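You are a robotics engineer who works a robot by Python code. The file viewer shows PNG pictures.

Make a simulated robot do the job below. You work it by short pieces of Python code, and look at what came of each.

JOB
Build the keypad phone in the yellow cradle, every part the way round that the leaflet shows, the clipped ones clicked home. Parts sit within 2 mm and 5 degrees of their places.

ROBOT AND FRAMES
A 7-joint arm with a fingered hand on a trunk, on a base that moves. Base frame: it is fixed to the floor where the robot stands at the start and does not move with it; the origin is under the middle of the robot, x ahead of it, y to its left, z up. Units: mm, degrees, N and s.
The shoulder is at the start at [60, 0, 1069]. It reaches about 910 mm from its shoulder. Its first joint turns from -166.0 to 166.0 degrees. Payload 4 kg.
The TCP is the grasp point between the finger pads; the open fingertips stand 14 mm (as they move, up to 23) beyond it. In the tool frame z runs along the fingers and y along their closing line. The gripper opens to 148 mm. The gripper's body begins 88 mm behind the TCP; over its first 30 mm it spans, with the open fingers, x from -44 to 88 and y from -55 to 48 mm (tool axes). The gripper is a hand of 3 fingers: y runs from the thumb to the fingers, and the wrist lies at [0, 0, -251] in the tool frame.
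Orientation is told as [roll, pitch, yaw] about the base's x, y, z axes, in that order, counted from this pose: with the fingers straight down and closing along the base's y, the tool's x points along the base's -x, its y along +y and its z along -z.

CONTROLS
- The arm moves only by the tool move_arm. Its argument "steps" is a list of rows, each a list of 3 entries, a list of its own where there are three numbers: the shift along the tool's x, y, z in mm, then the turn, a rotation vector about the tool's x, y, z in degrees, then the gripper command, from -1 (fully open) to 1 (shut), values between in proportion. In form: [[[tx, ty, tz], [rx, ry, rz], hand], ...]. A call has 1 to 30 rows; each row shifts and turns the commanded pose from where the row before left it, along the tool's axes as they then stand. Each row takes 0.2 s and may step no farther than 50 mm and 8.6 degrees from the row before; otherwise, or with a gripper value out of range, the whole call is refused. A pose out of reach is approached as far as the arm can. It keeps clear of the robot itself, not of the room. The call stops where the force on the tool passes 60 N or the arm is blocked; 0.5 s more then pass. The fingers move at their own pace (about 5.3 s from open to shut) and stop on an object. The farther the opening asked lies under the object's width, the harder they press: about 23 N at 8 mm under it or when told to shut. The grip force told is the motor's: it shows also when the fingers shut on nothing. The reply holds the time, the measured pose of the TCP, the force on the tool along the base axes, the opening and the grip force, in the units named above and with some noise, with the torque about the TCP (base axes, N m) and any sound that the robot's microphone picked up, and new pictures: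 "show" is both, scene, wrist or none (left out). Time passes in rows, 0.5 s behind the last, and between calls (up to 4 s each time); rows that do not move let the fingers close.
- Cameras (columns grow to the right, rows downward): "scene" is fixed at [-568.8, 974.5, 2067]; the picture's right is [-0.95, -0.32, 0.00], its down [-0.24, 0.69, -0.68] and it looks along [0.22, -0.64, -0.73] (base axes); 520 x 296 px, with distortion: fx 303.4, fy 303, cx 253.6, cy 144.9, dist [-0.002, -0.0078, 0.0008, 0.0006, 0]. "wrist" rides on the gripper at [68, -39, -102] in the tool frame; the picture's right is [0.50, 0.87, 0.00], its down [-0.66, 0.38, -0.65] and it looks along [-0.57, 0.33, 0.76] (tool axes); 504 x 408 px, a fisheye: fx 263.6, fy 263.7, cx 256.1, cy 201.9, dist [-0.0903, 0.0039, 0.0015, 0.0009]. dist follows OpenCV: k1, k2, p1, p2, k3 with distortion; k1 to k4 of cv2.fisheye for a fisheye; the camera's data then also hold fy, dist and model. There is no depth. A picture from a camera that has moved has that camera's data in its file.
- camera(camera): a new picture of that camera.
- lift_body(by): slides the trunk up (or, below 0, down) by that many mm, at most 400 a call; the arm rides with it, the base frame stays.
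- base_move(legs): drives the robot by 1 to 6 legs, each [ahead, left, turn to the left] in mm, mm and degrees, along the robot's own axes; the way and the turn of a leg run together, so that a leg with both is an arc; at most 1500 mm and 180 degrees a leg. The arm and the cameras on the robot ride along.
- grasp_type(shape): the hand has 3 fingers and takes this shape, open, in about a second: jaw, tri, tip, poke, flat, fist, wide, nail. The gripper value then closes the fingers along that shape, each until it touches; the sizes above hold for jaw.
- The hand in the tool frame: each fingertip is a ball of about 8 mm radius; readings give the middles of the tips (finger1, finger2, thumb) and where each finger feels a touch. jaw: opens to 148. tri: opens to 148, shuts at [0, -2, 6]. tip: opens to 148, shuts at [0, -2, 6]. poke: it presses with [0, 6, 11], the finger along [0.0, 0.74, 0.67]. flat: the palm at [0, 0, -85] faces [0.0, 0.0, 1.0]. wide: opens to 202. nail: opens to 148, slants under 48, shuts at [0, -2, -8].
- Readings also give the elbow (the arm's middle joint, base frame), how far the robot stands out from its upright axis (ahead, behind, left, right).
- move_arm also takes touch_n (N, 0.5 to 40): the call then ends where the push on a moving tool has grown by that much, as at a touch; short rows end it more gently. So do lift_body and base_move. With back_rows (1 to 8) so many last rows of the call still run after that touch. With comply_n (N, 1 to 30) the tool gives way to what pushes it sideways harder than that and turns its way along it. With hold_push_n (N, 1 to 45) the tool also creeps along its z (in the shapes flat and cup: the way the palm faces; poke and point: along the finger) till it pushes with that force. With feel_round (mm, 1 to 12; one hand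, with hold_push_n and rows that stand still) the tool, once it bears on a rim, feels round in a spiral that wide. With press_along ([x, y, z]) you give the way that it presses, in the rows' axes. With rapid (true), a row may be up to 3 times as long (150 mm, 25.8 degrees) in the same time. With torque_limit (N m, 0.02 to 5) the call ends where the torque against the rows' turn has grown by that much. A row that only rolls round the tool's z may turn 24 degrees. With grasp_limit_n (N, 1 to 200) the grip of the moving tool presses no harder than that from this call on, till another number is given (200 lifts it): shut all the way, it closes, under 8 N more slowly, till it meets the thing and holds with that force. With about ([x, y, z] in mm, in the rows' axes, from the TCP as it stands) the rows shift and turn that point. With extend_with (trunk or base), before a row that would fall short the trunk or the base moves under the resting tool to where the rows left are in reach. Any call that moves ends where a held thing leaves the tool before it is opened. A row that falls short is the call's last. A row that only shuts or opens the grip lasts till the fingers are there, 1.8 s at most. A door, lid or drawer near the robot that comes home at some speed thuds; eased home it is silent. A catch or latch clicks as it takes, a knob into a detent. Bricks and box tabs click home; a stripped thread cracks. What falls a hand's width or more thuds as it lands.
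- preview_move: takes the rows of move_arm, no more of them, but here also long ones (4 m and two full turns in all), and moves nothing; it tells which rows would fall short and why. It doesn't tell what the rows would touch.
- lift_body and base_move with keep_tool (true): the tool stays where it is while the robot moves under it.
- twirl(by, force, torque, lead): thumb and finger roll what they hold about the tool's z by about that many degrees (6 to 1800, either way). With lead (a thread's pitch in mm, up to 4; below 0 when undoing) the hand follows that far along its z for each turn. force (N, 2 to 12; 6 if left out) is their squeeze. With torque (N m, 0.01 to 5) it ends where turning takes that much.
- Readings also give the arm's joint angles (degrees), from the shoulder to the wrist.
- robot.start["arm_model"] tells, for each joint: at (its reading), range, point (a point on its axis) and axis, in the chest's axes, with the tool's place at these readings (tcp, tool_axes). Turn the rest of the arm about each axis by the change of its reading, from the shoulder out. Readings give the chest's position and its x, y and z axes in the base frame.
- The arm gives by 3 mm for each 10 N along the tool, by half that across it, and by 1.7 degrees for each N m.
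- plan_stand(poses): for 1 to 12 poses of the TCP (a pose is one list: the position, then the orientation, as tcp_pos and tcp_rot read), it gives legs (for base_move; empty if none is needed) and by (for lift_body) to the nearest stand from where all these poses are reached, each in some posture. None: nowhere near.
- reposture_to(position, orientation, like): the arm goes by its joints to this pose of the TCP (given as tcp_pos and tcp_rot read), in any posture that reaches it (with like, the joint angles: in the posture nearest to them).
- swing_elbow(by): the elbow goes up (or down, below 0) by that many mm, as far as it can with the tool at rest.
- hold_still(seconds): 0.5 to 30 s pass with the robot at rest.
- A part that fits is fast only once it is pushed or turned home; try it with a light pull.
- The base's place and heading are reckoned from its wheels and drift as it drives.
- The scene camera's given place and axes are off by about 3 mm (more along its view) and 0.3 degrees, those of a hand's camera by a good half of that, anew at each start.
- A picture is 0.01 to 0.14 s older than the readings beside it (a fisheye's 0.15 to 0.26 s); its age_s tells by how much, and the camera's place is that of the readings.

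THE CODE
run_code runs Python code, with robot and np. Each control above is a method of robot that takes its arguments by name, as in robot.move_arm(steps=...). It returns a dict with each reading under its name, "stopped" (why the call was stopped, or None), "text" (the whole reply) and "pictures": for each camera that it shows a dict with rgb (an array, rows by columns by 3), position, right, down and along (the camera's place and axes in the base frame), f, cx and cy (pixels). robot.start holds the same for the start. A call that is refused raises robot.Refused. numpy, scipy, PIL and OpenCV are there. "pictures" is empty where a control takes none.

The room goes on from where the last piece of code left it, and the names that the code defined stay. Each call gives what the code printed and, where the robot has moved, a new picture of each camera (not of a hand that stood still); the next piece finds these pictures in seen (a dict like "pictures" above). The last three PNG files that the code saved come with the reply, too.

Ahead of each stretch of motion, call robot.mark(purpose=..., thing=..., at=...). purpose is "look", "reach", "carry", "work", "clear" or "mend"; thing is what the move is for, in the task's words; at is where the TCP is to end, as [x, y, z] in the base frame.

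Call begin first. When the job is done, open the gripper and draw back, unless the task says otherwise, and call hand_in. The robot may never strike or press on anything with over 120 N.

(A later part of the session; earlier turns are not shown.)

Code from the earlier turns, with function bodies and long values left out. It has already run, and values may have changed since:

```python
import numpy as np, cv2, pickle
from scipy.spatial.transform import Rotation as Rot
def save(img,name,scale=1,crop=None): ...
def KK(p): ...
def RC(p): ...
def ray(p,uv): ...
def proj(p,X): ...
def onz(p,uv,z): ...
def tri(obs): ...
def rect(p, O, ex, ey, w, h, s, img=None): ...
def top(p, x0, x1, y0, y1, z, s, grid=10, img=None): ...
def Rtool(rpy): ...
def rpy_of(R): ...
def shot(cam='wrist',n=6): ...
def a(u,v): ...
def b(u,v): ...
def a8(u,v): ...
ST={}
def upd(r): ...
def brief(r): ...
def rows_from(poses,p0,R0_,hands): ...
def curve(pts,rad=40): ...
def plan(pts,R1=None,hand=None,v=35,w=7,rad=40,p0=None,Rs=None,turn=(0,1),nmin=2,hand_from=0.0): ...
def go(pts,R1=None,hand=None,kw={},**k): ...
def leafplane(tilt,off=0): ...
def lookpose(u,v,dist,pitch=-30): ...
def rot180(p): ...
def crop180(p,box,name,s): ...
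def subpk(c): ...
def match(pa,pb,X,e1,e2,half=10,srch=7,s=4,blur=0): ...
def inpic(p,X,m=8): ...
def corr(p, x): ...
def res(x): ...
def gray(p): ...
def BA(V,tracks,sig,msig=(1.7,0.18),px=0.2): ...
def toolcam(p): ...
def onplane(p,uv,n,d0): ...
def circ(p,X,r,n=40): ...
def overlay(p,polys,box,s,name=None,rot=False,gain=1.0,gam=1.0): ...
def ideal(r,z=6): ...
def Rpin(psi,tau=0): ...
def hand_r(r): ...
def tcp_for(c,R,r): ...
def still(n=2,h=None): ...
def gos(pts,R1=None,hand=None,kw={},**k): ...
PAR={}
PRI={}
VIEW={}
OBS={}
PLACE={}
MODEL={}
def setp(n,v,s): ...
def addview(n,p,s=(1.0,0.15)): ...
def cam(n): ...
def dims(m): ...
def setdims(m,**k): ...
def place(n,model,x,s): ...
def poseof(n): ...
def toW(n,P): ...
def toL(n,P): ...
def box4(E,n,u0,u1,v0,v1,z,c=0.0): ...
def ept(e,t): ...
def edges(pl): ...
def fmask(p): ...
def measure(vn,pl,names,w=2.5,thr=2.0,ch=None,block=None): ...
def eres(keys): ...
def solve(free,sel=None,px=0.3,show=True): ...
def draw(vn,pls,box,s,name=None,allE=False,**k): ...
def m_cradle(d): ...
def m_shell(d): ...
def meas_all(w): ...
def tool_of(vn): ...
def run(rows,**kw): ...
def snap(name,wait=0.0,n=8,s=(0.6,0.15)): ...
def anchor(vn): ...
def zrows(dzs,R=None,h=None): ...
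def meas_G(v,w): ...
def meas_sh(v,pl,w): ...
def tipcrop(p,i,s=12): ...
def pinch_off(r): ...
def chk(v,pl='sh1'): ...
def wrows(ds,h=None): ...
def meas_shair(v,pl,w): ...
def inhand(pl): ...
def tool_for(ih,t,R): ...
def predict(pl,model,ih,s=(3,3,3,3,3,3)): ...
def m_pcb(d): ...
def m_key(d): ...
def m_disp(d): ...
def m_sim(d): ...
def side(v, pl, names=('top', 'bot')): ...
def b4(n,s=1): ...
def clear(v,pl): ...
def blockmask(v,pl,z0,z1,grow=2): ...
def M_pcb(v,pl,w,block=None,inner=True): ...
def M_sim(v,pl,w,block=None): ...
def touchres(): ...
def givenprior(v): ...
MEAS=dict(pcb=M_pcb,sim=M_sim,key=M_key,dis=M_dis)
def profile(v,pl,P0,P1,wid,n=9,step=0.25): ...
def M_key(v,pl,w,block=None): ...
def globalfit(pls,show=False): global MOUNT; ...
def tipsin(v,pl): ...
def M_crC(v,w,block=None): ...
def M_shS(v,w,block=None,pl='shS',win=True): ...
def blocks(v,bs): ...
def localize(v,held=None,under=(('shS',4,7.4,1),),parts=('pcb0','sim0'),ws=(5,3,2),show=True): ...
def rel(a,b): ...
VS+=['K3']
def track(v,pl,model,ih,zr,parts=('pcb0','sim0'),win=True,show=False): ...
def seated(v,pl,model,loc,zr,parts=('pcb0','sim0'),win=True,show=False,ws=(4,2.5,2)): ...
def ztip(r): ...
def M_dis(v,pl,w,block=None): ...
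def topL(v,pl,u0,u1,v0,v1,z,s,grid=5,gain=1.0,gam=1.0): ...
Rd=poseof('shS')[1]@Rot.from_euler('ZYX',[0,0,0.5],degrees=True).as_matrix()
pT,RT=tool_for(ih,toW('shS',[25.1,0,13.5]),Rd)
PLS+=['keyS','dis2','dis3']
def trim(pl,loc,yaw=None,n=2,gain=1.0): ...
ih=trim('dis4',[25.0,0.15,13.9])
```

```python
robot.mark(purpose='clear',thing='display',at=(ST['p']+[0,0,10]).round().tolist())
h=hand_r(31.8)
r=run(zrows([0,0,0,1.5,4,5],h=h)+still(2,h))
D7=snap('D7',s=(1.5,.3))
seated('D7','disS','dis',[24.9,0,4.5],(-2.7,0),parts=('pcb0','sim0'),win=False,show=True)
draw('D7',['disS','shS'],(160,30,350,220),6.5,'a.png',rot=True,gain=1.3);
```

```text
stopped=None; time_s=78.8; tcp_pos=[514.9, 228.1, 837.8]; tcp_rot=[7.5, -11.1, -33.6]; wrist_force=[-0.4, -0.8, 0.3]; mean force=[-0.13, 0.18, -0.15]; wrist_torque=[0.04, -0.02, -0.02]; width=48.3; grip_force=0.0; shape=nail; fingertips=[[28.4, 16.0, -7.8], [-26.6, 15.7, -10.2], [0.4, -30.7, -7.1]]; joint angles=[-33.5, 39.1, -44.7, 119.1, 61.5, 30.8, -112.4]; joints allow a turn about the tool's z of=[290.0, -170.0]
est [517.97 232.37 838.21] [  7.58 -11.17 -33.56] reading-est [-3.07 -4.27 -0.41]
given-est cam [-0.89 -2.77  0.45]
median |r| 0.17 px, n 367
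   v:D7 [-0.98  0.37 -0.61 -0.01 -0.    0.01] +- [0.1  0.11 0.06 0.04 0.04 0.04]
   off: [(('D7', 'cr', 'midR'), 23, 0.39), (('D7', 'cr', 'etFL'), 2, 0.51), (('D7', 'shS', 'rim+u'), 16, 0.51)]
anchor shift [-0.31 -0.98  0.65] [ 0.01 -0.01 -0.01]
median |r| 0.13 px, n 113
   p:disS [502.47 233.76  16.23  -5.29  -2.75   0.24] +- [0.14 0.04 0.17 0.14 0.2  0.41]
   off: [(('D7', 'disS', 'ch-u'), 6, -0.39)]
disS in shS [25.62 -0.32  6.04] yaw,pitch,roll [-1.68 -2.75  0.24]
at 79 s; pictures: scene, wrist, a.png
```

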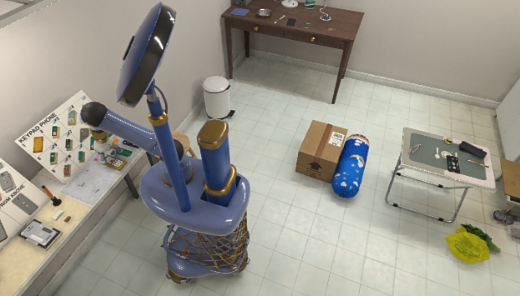

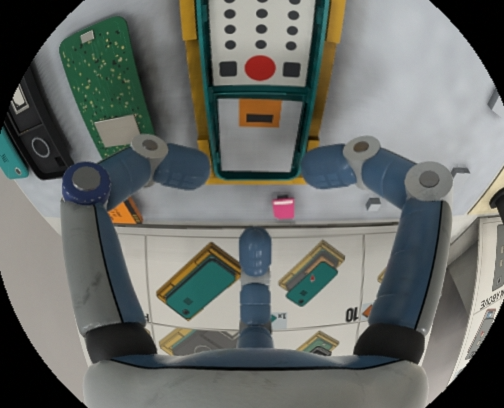

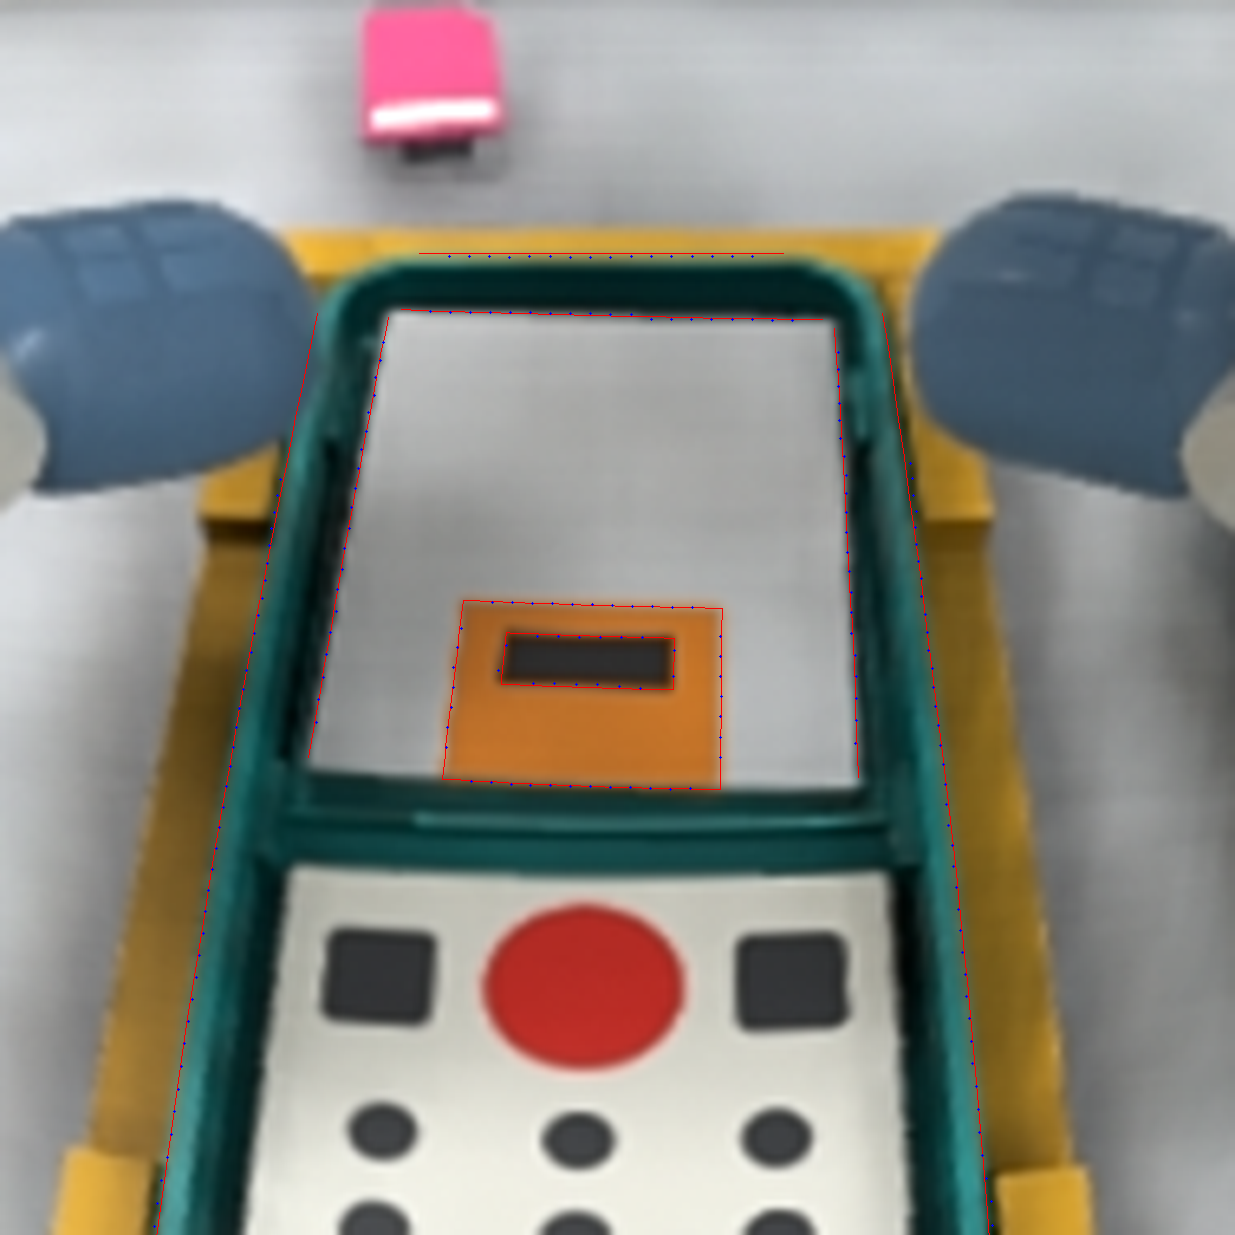

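```python
def Rone(psi,i,deg):
    R=Rpin(psi,0); e=R@(ideal(1,0)[i]); return Rot.from_rotvec(np.cross([0,0,1],e)*deg,degrees=True).as_matrix()@R
psiS=PAR['p:shS'][3]
Rn=Rone(psiS,0,14)
tip=np.array([28.0,16.1,-7.8])
pN=toW('shS',[34,0,6.45+7.6+3])-Rn@tip
print([toL('shS',pN+Rn@t).round(1) for t in D7['tips']])
robot.mark(purpose='mend',thing='display',at=(pN-[0,0,3]).round().tolist())
r=run(plan([pN+[0,0,9],pN],Rn,v=12,w=6))
r=run(zrows([-0.8]*8),touch_n=1.8)
D8=snap('D8',wait=0.5,s=(1.5,.3))
def reseat(v,pl,zr,parts,win=False,ws=(3,2.5,2)):
    x=PAR['p:'+pl].copy(); seated(v,pl,PLACE[pl],toL('shS',poseof(pl)[0]),zr,parts=parts,win=win,ws=()); PAR['p:'+pl]=x
    for w in ws: MEAS[PLACE[pl]](v,pl,w); solve(['p:'+pl],lambda k:k[:2]==(v,pl),show=False)
    rel(pl,'shS'); tipsin(v,'shS')
reseat('D8','disS',(-2.7,0),('pcb0','sim0'))
```

```text
[array([33.6,  0.1, 17. ]), array([ 80.1, -25.9,  30.9]), array([ 33.9, -53.3,  27.8])]
stopped=None; time_s=80.5; tcp_pos=[526.2, 200.8, 829.3]; tcp_rot=[-7.1, -12.3, -32.8]; wrist_force=[-0.7, -0.4, -0.5]; wrist_torque=[0.01, 0.0, -0.01]; width=48.3; grip_force=0.1; shape=nail; fingertips=[[28.4, 16.0, -7.8], [-26.6, 15.7, -10.2], [0.4, -30.7, -7.1]]; joint angles=[-42.7, 51.8, -55.8, 110.6, 49.1, 37.8, -94.6]; joints allow a turn about the tool's z of=[280.0, -170.0]
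est [525.68 203.81 831.58] [ -7.11 -12.09 -32.85] reading-est [ 0.52 -3.01 -2.28]
(pose from readings)
stopped=stopped in row 7: the force on the tool changed by as much as was asked; the commanded pose now lies on the row's line, as far along as the tool got; time_s=82.3; tcp_pos=[523.2, 203.3, 826.0]; tcp_rot=[-7.1, -12.3, -32.8]; wrist_force=[0.3, -0.4, 0.9]; wrist_torque=[0.02, 0.01, 0.04]; width=48.5; grip_force=0.1; shape=nail; fingertips=[[27.6, 15.9, -8.6], [-26.6, 15.7, -10.2], [-0.2, -32.0, -7.7]]; touch=[[29.0, 16.5, -1.7], None, None]; joint angles=[-42.6, 52.0, -55.3, 110.6, 49.4, 37.4, -94.7]; joints allow a turn about the tool's z of=[280.0, -170.0]; stopped in row 7=the force on the tool changed by as much as was asked; the commanded pose now lies on the row's line, as far along as the tool got
est [522.68 206.31 828.28] [ -7.11 -12.09 -32.85] reading-est [ 0.52 -3.01 -2.28]
stopped=None; time_s=82.9; tcp_pos=[523.2, 203.2, 826.2]; tcp_rot=[-7.1, -12.3, -32.8]; wrist_force=[0.1, -0.8, 1.6]; mean force=[0.27, -0.13, 1.0]; wrist_torque=[0.05, 0.02, 0.02]; width=48.5; grip_force=0.0; shape=nail; fingertips=[[28.1, 16.2, -8.1], [-26.6, 15.7, -10.2], [-0.2, -32.0, -7.7]]; touch=[[29.5, 19.0, -1.4], None, None]; joint angles=[-42.6, 52.0, -55.3, 110.6, 49.4, 37.4, -94.7]
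given-est cam [ 3.32 -2.86 -0.06]
anchor shift [ 3.48 -1.84 -1.2 ] [-0.06 -0.19  0.02]
disS in shS [25.62 -0.32  6.04] yaw,pitch,roll [ 0. -0. -0.]
disS in shS [25.61  0.21  6.16] yaw,pitch,roll [-1.41 -2.55 -0.25]
tips [[34.4, 0.9, 12.7], [80.5, -25.2, 26.5], [34.1, -53.8, 24.1]] touch [[35.4, 2.5, 5.6], None, None]
at 83 s; pictures: scene, wrist
```

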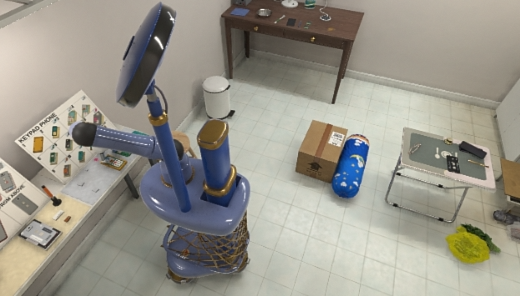

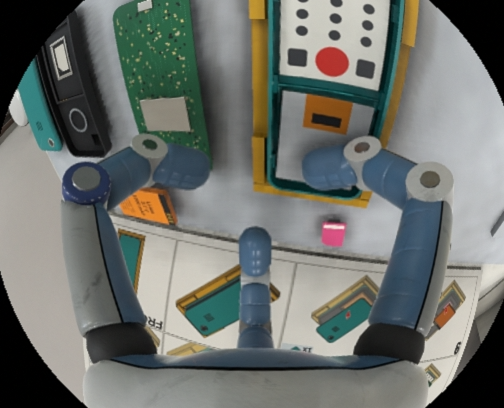

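```python
def down_t(): return (ST['R'].T@np.array([0,0,-1.])).tolist()
RS=poseof('shS')[1]
p_before=ST['p'].copy()
r=run(wrows([RS@np.array([-0.75,0.2,0])]*4)+still(2),hold_push_n=1.5,press_along=down_t())
ST['p']=p_before+RS@np.array([-3,0.8,-1.0])
D9=snap('D9',s=(1.5,.3))
reseat('D9','disS',(-2.7,0),('pcb0','sim0'),ws=(4,3,2.5,2))
draw('D9',['disS','shS','cr'],(240,30,430,220),6.5,'a.png',rot=True,gain=1.3);
```

```text
(pose from readings)
stopped=None; time_s=84.4; tcp_pos=[521.7, 203.8, 826.0]; tcp_rot=[-7.1, -12.3, -32.8]; wrist_force=[0.3, 0.3, 0.2]; mean force=[0.14, -0.36, 1.0]; wrist_torque=[0.01, -0.02, -0.02]; width=48.7; grip_force=0.0; shape=nail; fingertips=[[28.1, 16.2, -8.1], [-26.6, 15.7, -10.2], [-0.2, -32.0, -7.7]]; joint angles=[-42.8, 51.7, -55.3, 111.1, 49.4, 37.1, -94.7]; joints allow a turn about the tool's z of=[280.0, -170.0]
est [524.65 205.07 826.88] [ -7.05 -12.28 -32.85] reading-est [-2.95 -1.27 -0.88]
given-est cam [-0.12 -1.68  0.96]
anchor shift [ 0.61 -0.23  0.8 ] [ 0.04  0.01 -0.02]
disS in shS [25.61  0.21  6.16] yaw,pitch,roll [ 0. -0. -0.]
disS in shS [26.47  0.16  3.9 ] yaw,pitch,roll [-0.1   4.51 -0.33]
tips [[32.0, 1.5, 12.6], [78.1, -24.6, 26.3], [31.7, -53.2, 23.9]] touch []
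at 84 s; pictures: scene, wrist, a.png
```

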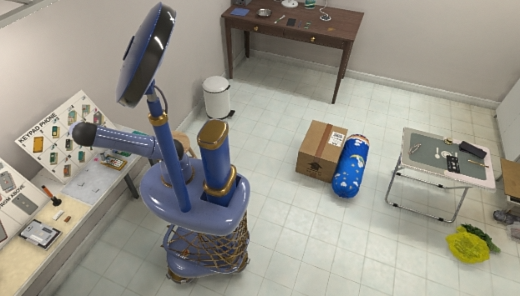

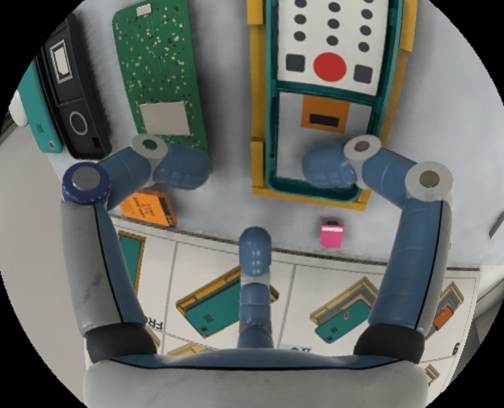

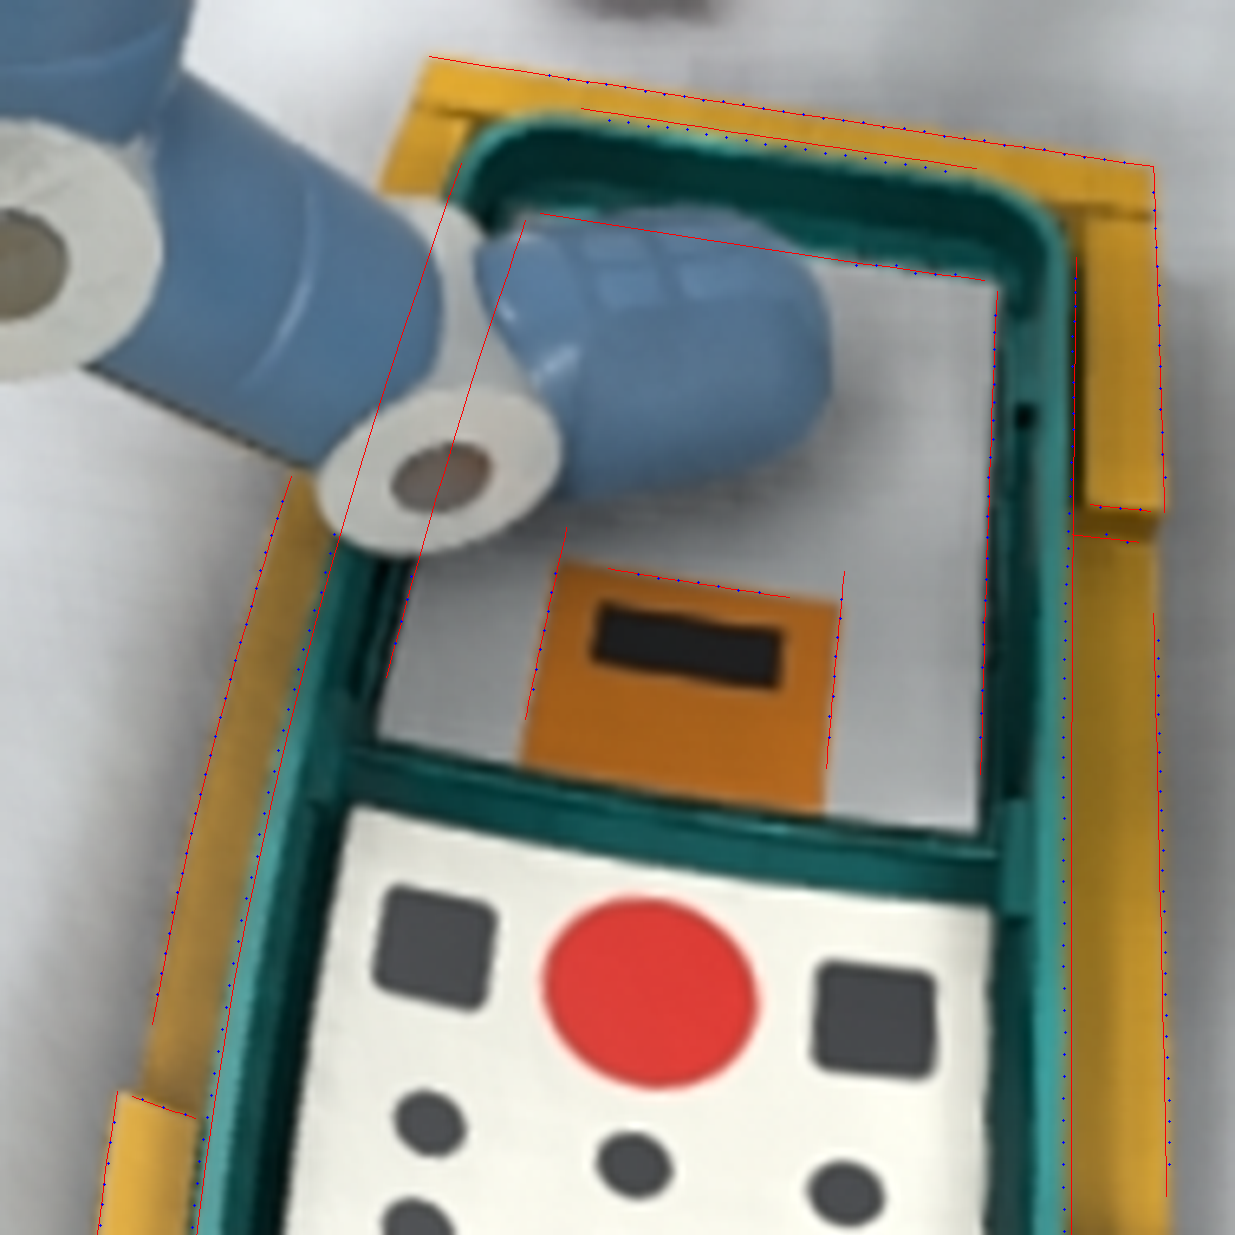

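```python
def freeze_shell(tag):
    # older views keep the older shell pose
    n='shS'+tag; PLACE[n]='sh'; PAR['p:'+n]=PAR['p:shS'].copy(); PRI['p:'+n]=tuple(x.copy() for x in PRI['p:shS'])
    for k in [k for k in OBS if k[1]=='shS']: OBS[(k[0],n)+k[2:]]=OBS.pop(k)
    PLS.append(n)
freeze_shell('a')
v='D9'
for w in(3,2):
    blk=blocks(v,[('shS',4,7.6,2)]); M_pcb(v,'pcb0',w,blk); M_sim(v,'sim0',w,blk); M_crC(v,w,blk)
    solve(['v:D9'],lambda k:k[0]==v and k[1] in('pcb0','sim0','cr'),show=w==2)
for w in(3,2): M_shS(v,w,win=False); solve(['p:shS'],lambda k:k[:2]==(v,'shS'),show=w==2)
rel('shS','cr'); anchor(v)
place('disS','dis',np.r_[toW('shS',[24.3,0,4.6])-[0,0,PAR['zmat'][0]],PAR['p:shS'][3],0,0],[3,3,3,4,6,6])
for w in(3,2.5,2): M_dis(v,'disS',w); solve(['p:disS'],lambda k:k[:2]==(v,'disS'),show=w==2)
rel('disS','shS')
place('keyS2','key',np.r_[toW('shS',[-27.3,0,4.2])-[0,0,PAR['zmat'][0]],PAR['p:shS'][3],0,0],[3,3,3,4,6,6])
for w in(3,2.5,2): M_key(v,'keyS2',w); solve(['p:keyS2'],lambda k:k[:2]==(v,'keyS2'),show=False)
rel('keyS2','shS')
draw('D9',['disS','shS','cr'],(240,30,430,220),6.5,'a.png',rot=True,gain=1.3);
save(top(cam('D9'),410,610,-15,190,PAR['zmat'][0]+11,5.5,10,img=255*(D9['rgb']/255)**0.6),'b.png')
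overlay(D9,[],(0,0,220,240),5.5,'c.png',rot=True,gam=0.6);
```

```text
median |r| 0.12 px, n 291
   v:D9 [-0.11  1.04 -0.06  0.03 -0.07 -0.03] +- [0.11 0.09 0.05 0.04 0.04 0.03]
   off: [(('D9', 'cr', 'midR'), 27, 0.36)]
median |r| 0.13 px, n 118
   p:shS [476.33 236.13  10.01  -3.72  -0.    -0.  ] +- [0.13 0.04 0.1  0.09 0.   0.  ]
   off: []
shS in cr [-0.53  0.22 10.01] yaw,pitch,roll [-0.1  0.  -0. ]
anchor shift [-0.01  0.09 -0.  ] [-0.1   0.02 -0.01]
median |r| 0.09 px, n 100
   p:disS [500.45 234.55  15.22  -3.34  -0.31   0.02] +- [0.1  0.04 0.14 0.15 0.3  0.55]
   off: []
disS in shS [24.17 -0.01  5.22] yaw,pitch,roll [ 0.38 -0.31  0.02]
keyS2 in shS [-26.54  -0.4    4.25] yaw,pitch,roll [ 0.21 -0.62 -0.02]
at 84 s; pictures: a.png, b.png, c.png
```

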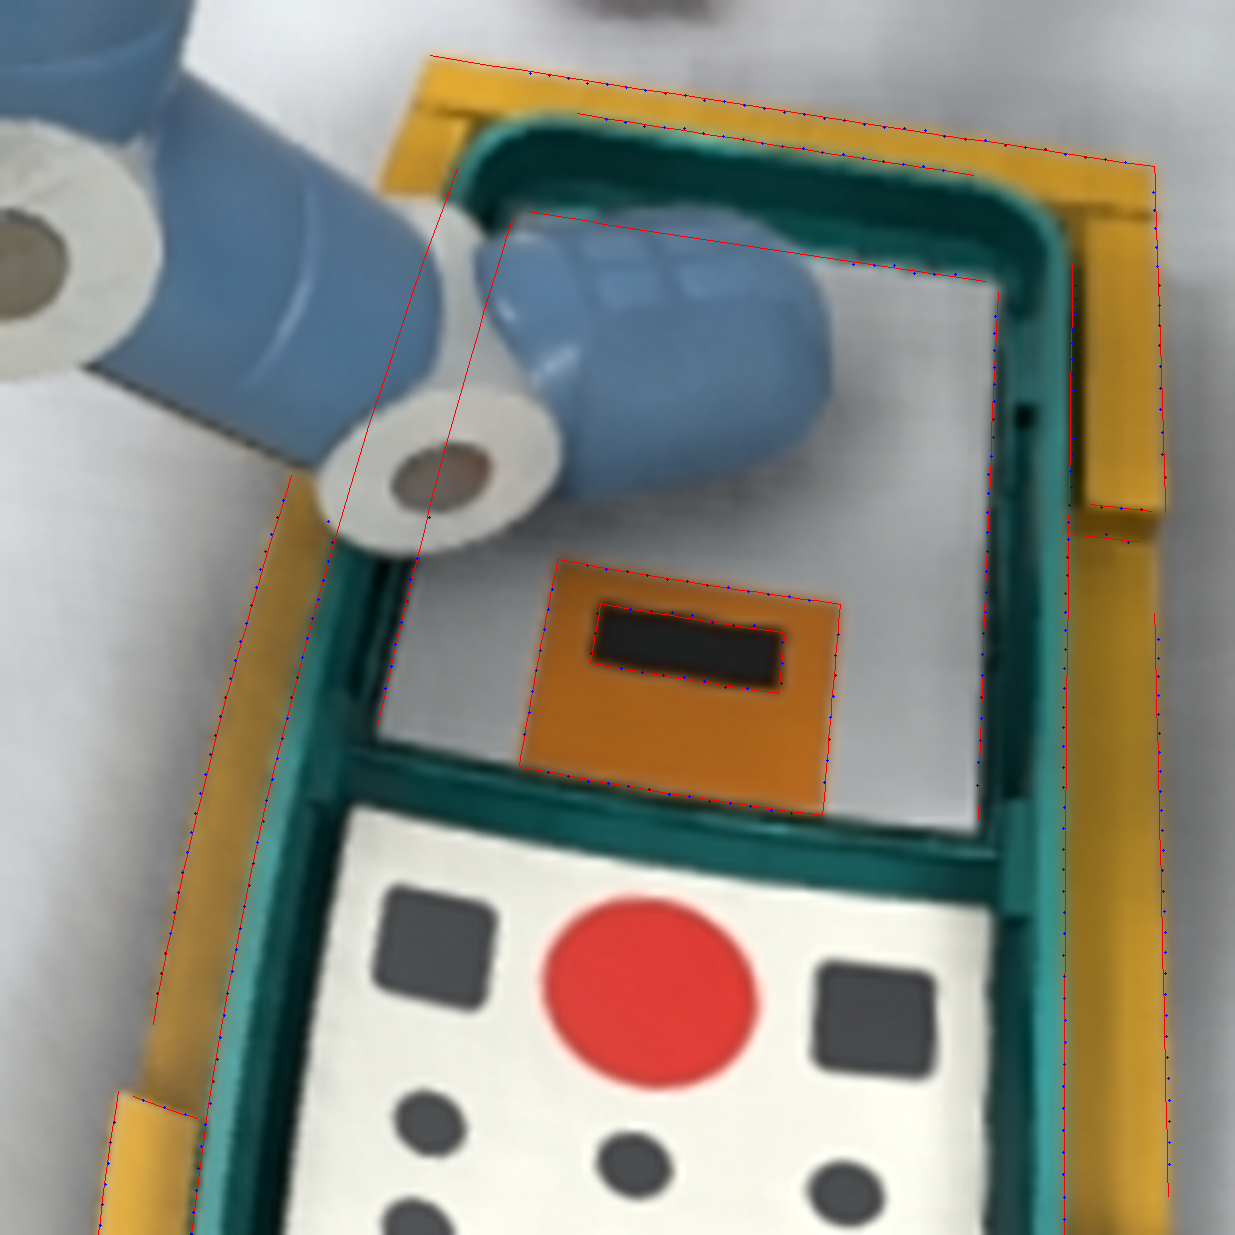

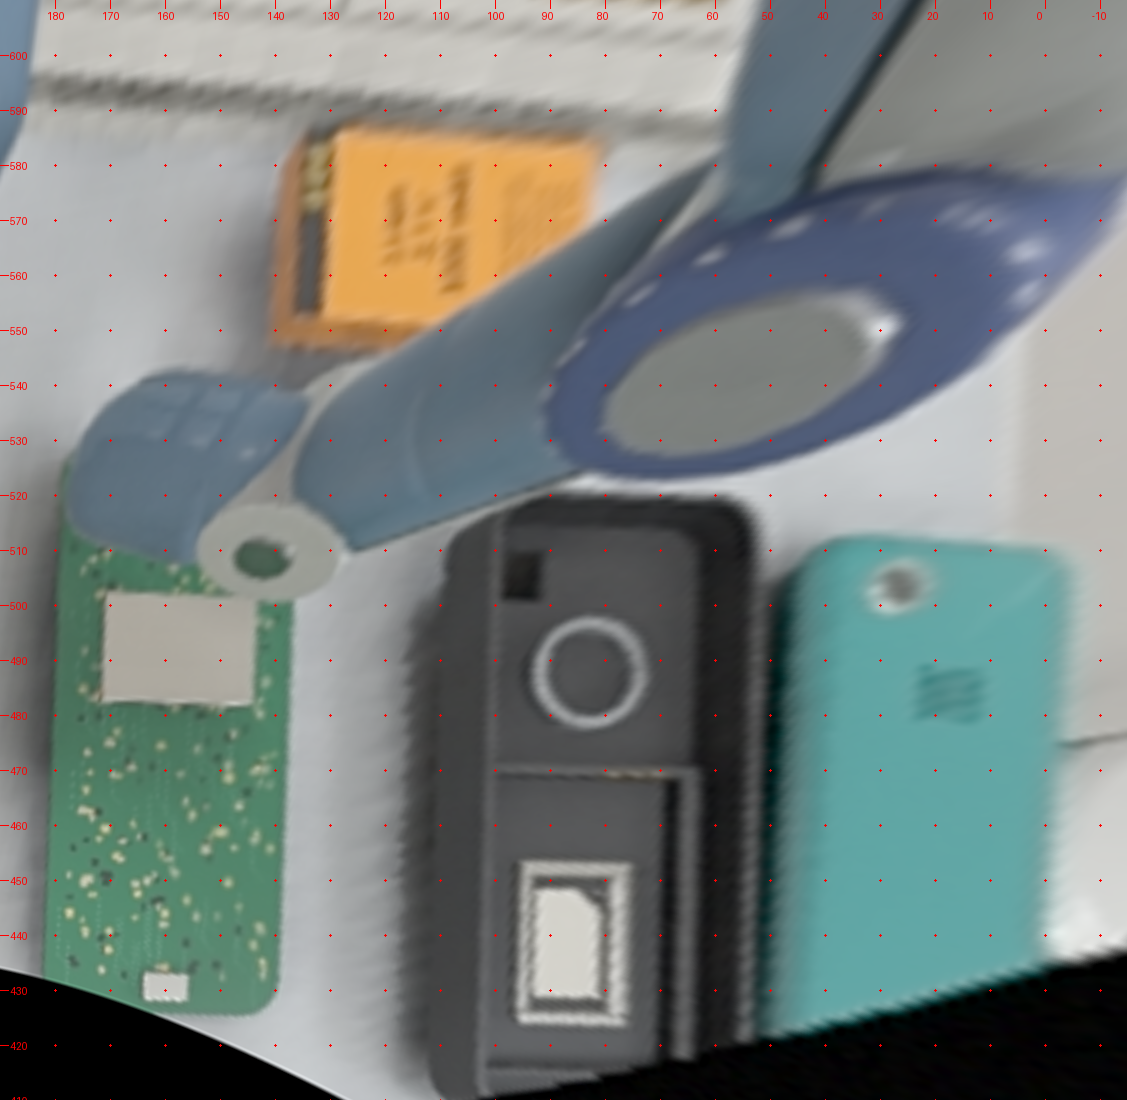

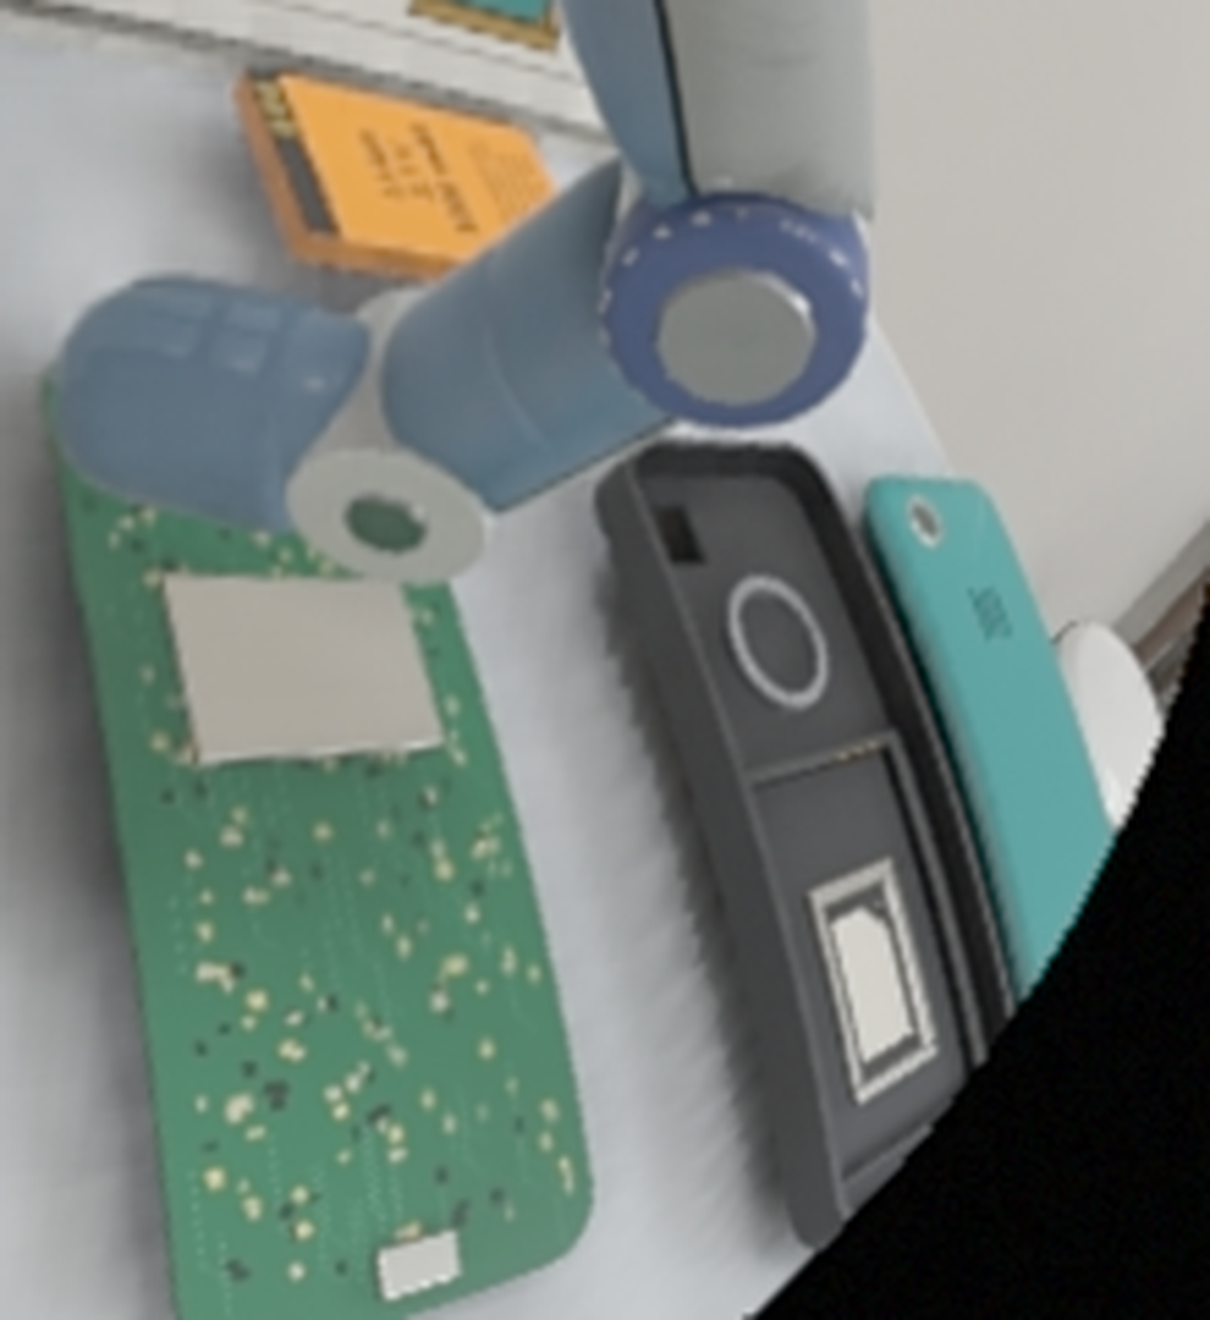

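```python
zm=PAR['zmat'][0]
def tg(v,x0,x1,y0,y1,z,s,g=10,gam=.6): return top(cam(v),x0,x1,y0,y1,zm+z,s,g,img=255*(np.asarray(VIEW[v]['rgb'])/255)**gam)
save(np.hstack([tg(v,395,535,40,115,2,4.7) for v in('D9','K5','C2','w1')]),'a.png')
save(np.hstack([tg(v,395,535,40,115,9,4.7) for v in('D9','K5','C2','w1')]),'b.png')
```

```text
at 84 s; pictures: a.png, b.png
```

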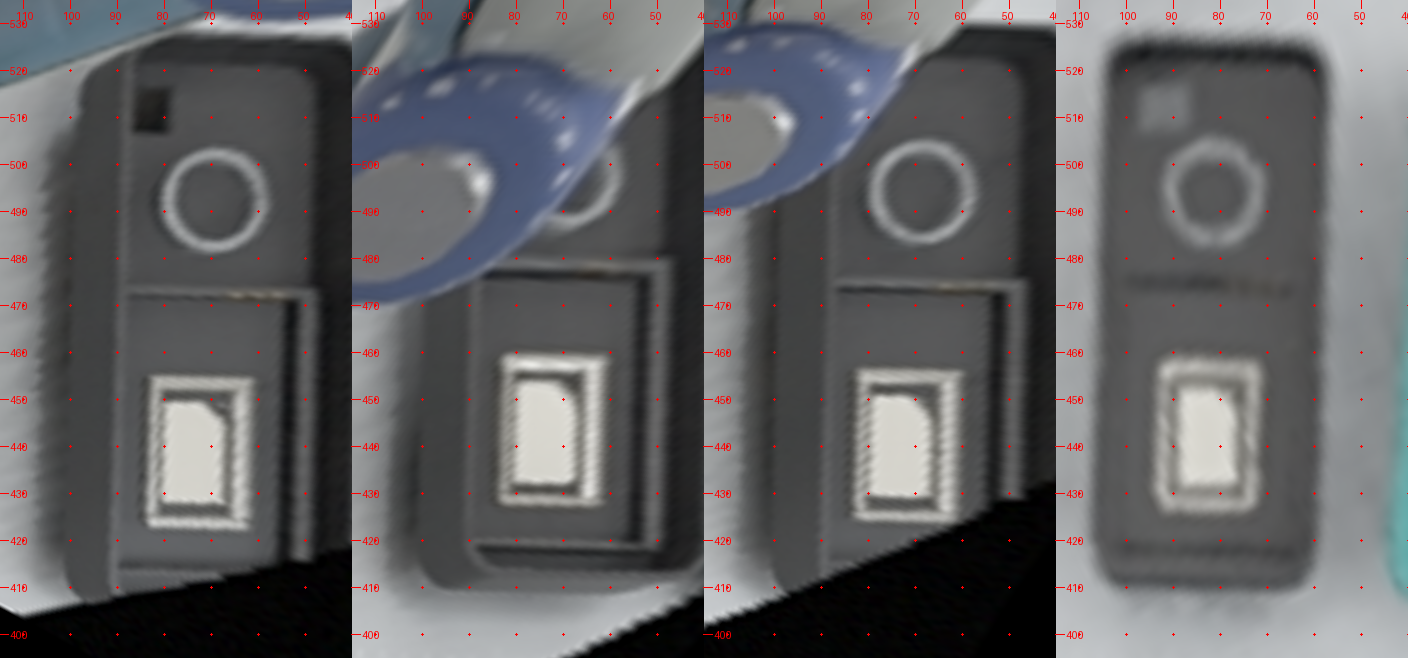

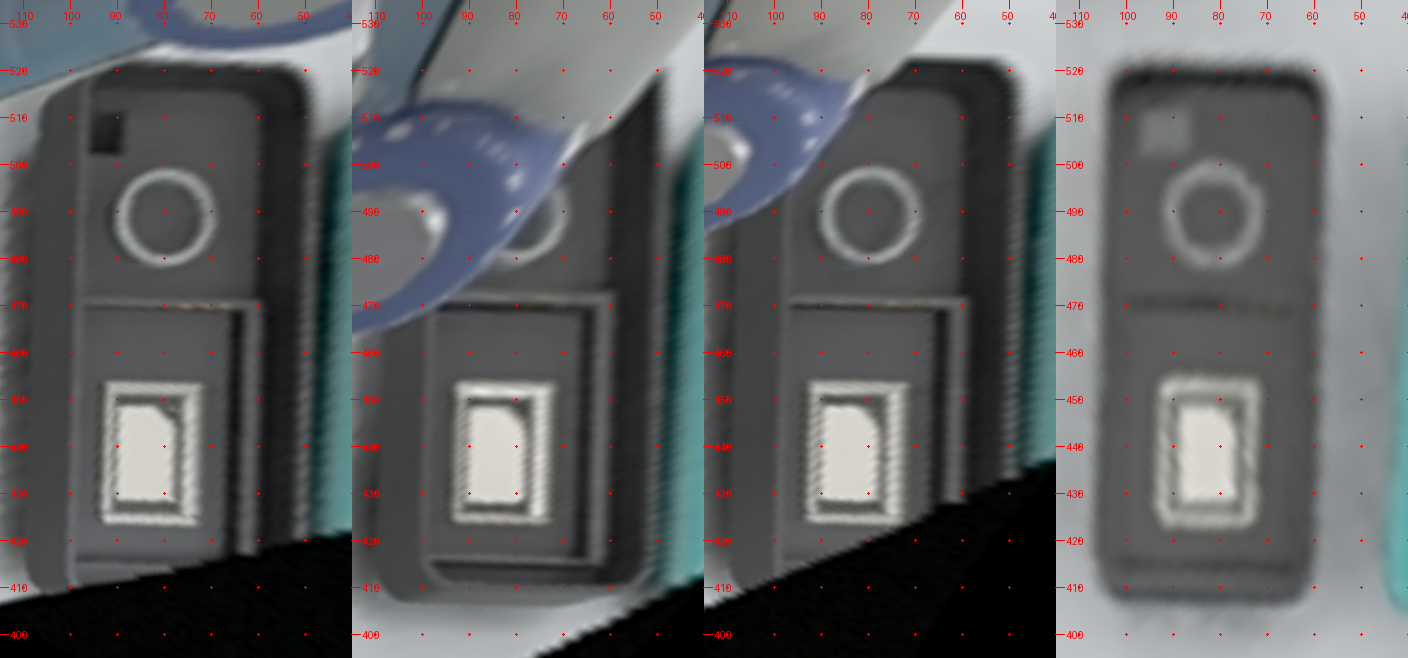

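```python
def m_frame(d):
    E={}; A,B,h,t=d['A'],d['B'],d['h'],d['t']
    box4(E,'top',-A,A,-B,B,h,8); box4(E,'rin',-A+t,A-t,-B+t,B-t,h,7); box4(E,'bot',-A,A,-B,B,0,8)
    E['ro']=((d['ru'],0,d['rz']),d['ro'],0,360); E['ri']=((d['ru'],0,d['rz']),d['ri'],0,360)
    box4(E,'so',d['su']-d['sa'],d['su']+d['sa'],-d['sb'],d['sb'],d['sz']); box4(E,'sf',d['su']-d['sa'],d['su']+d['sa'],-d['sb'],d['sb'],d['f'])
    box4(E,'sp',d['su']-d['pa'],d['su']+d['pa'],-d['pb'],d['pb'],d['f']+.1)
    E['sp+u']=((d['su']+d['pa'],-d['pb']+3.5,d['f']+.1),E['sp+u'][1]); E['sp-v']=(E['sp-v'][0],(d['su']+d['pa']-3.5,-d['pb'],d['f']+.1))
    return E
MODEL['fr']=m_frame
setdims('fr',A=(55.85,.3),B=(23.9,.3),h=(6.5,2),t=(1.6,.3),f=(1.5,.7),ru=(26.5,2),rz=(2.6,1),ro=(10.2,1),ri=(8.6,1),su=(-23.7,2),sa=(15,1),sb=(10,1),sz=(2.6,1),pa=(10,1),pb=(6,1))
place('fr0','fr',[462.6,82.4,7.4,-1.5,0,0],[5,5,.2,4,.001,.001])
def M_fr(v,pl,w,block=None,outline=True):
    clear(v,pl)
    if outline: measure(v,pl,[(e[0],-e[1]) for e in side(v,pl)],w,thr=5,block=block)
    c=toL(pl,cam(v)['position']); d=dims('fr'); w2=min(w,2.0)
    measure(v,pl,[('ro',-1),('ri',1)]+b4('sp'),w2,thr=8,block=block)
    n=('so','sf')
    measure(v,pl,[(n[int(c[0]>d['su']+d['sa'])]+'+u',-1),(n[int(c[0]<d['su']-d['sa'])]+'-u',1),(n[int(c[1]>d['sb'])]+'+v',-1),(n[int(c[1]<-d['sb'])]+'-v',1)],w,thr=8,block=block)
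MEAS['fr']=M_fr
FV=['D9','D7','D3','K5','K3','C2','C1']
for w in(3,2):
    for v in FV:
        M_fr(v,'fr0',w); OBS.pop((v,'fr0','top-v',0),None); measure(v,'fr0',[('top+v',-1)],1.5,thr=2)
    clear('w1','fr0'); measure('w1','fr0',[(e[0],-e[1]) for e in side('w1','fr0')],2,thr=5)
    solve(['p:fr0','fr.*'],lambda k:k[1]=='fr0',show=w==2)
draw('D9',['fr0'],(0,0,150,180),7,'a.png',rot=True,gam=.6);
def knuckles(r):
    rk=float(np.interp(r,[8,15,25,30,34.4,37,42],[28,35,45.5,51,53.8,54.5,54])); return ideal(rk,-15.8)
def clearance(p,R,r,pls=(('fr0',0),('shS',0),('cr',0))):
    out=[]
    for k in knuckles(r):
        X=p+R@k; row=[]
        for pl,_ in pls:
            d=dims(PLACE[pl]); q=toL(pl,X); h=d.get('h',d.get('h1',0))
            row.append(round(float(np.linalg.norm(np.maximum([abs(q[0])-d['A'],abs(q[1])-d['B'],q[2]-h],0))-9.3),1))
        out.append(row)
    return out
for tau,u in((11,1.5),(0,11),(-2,11)):
    Rg=Rpin(PAR['p:pcb0'][3],tau); pG=tcp_for(toW('pcb0',[u,0,5.2]),Rg,31.2); print(tau,clearance(pG,Rg,34),clearance(pG,Rg,31.2))
for v,uv in(('K2',[(150,144),(357,150)]),('D7',[(149,145),(361,146)]),('G9',[(145,145),(366,141)])):
    t=toolcam(VIEW[v]); a=onplane(t,uv[0],[1,0,0],9.5)[0]; b=onplane(t,uv[1],[0.5,-0.866,0],9.5)[0]; print(v,-a[1].round(1),a[2].round(1),(b@[.866,.5,0]).round(1),b[2].round(1),VIEW[v]['tips'][[2,0]].tolist())
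```

```text
median |r| 0.14 px, n 712
   fr.A [54.89] +- [0.07]
   fr.B [24.34] +- [0.12]
   fr.h [9.04] +- [0.06]
   fr.t [1.6] +- [0.3]
   fr.f [2.69] +- [0.11]
   fr.ru [25.83] +- [0.11]
   fr.rz [4.5] +- [0.12]
   fr.ro [10.15] +- [0.05]
   fr.ri [7.95] +- [0.05]
   fr.su [-23.69] +- [0.11]
   fr.sa [14.66] +- [0.07]
   fr.sb [8.8] +- [0.09]
   fr.sz [3.94] +- [0.13]
   fr.pa [10.04] +- [0.07]
   fr.pb [5.79] +- [0.07]
   p:fr0 [462.31  82.98   5.96  -1.91  -0.    -0.  ] +- [0.11 0.11 0.14 0.09 0.   0.  ]
   off: [(('D9', 'fr0', 'bot+v'), 6, 1.15), (('D3', 'fr0', 'bot+v'), 23, -0.54), (('K5', 'fr0', 'so+u'), 4, 0.74), (('K3', 'fr0', 'sp+u'), 2, 0.43), (('K3', 'fr0', 'so+u'), 4, 1.38), (('w1', 'fr0', 'top+v'), 16, 1.12)]
11 [[87.3, -0.1, 0.5], [50.8, 50.3, 44.4], [-3.1, 92.4, 85.3]] [[85.8, 1.5, 1.0], [49.9, 49.6, 43.9], [-2.0, 90.8, 83.8]]
0 [[87.4, 0.5, 2.8], [54.6, 52.9, 43.9], [-1.2, 92.2, 85.3]] [[85.8, 1.9, 3.0], [53.5, 52.1, 43.1], [-0.4, 90.6, 83.8]]
-2 [[87.4, 0.7, 3.1], [54.5, 52.9, 43.5], [-0.9, 92.2, 85.4]] [[85.9, 2.0, 3.3], [53.4, 52.1, 42.7], [-0.1, 90.6, 83.8]]
K2 51.9 -16.5 49.7 -19.4 [[0.1, -30.9, -7.9], [25.0, 15.2, -7.4]]
D7 52.0 -17.3 52.0 -18.0 [[0.4, -30.7, -7.1], [28.4, 16.0, -7.8]]
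G9 53.4 -18.4 54.9 -16.3 [[-0.2, -36.9, -2.0], [32.2, 18.6, -2.0]]
at 84 s; pictures: a.png
```

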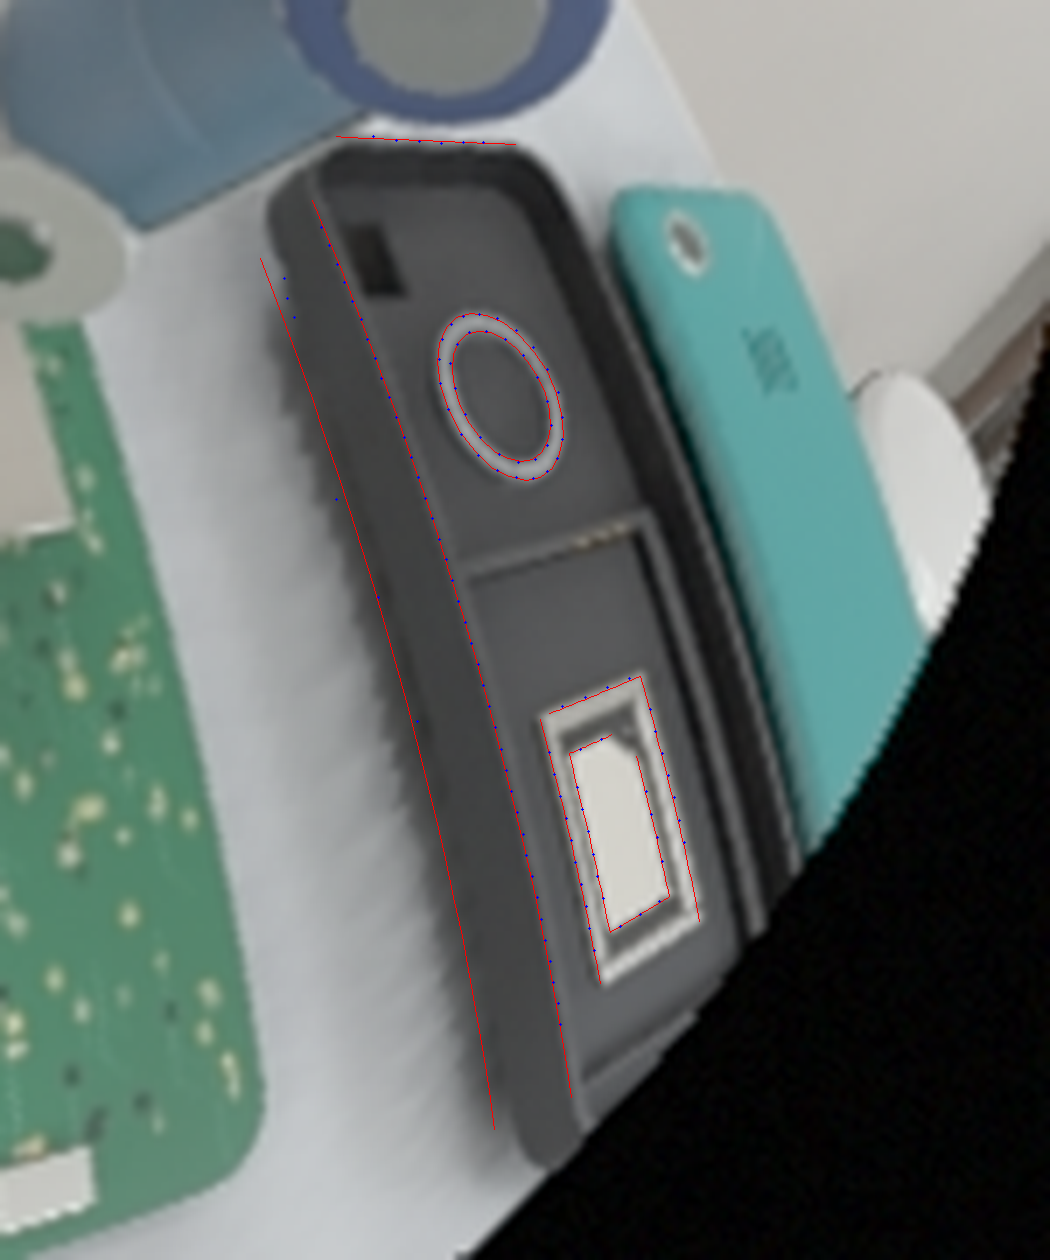

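```python
def knuckles(r):
    rk=float(np.interp(r,[8,15,25,30,32,34.4,37,42],[28,35,45.5,50.7,52,53.3,54.2,54])); return ideal(rk,-17.0)
robot.mark(purpose='reach',thing='circuit board',at=[506,156,810])
Rg=Rpin(PAR['p:pcb0'][3],0)
pG=toW('pcb0',[27.3,0.3,5.0-7.2])
gos([ST['p']+[0,-3,14],pG+[0,8,24],pG+[0,0,9]],Rg,hand=hand_r(34.6),rad=20,v=22,w=5)
P1=snap('P1',s=(1.5,.25))
def locate(v,parts,ws=(4,2.5,2),show=False,shell=True,under=(('shS',4,7.6,1),)):
    for w in ws:
        blk=blocks(v,under)
        for q in parts: MEAS[PLACE[q]](v,q,w,blk)
        if shell: M_crC(v,w,blk)
        solve(['v:'+v],lambda k:k[0]==v,show=show and w==ws[-1],px=0.3 if w<4 else 1.0)
    anchor(v)
locate('P1',['pcb0','sim0'],show=True,shell=False)
tipsin('P1','pcb0')
draw('P1',['pcb0','sim0'],(60,0,450,260),3.7,'a.png',rot=True);
```

```text
stopped=None; time_s=86.4; tcp_pos=[504.3, 154.2, 818.1]; tcp_rot=[0.2, 0.3, -32.3]; wrist_force=[0.9, -0.5, 0.3]; mean force=[-0.32, 0.25, 0.18]; wrist_torque=[-0.02, 0.01, 0.03]; width=52.6; grip_force=0.1; shape=nail; fingertips=[[30.2, 16.7, -4.5], [-31.0, 16.9, -4.9], [-0.6, -33.0, -4.8]]; joint angles=[-24.0, 50.1, -48.9, 106.4, 50.9, 48.6, -109.5]; joints allow a turn about the tool's z of=[290.0, -150.0]
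est [506.47 156.06 819.27] [  0.     0.   -32.27] reading-est [-2.17 -1.86 -1.17]
given-est cam [-0.22 -1.56  0.53]
median |r| 0.19 px, n 203
   v:P1 [ 0.1  -0.99 -0.36 -0.46  0.02  0.13] +- [0.39 0.26 0.07 0.12 0.16 0.14]
   off: [(('P1', 'pcb0', 'usb-u'), 4, -0.45)]
anchor shift [-0.18  0.16  0.25] [ 0.08 -0.46 -0.09]
tips [[9.3, 30.0, 11.5], [62.4, -0.5, 12.2], [11.1, -28.4, 11.7]] touch []
at 86 s; pictures: scene, wrist, a.png
```

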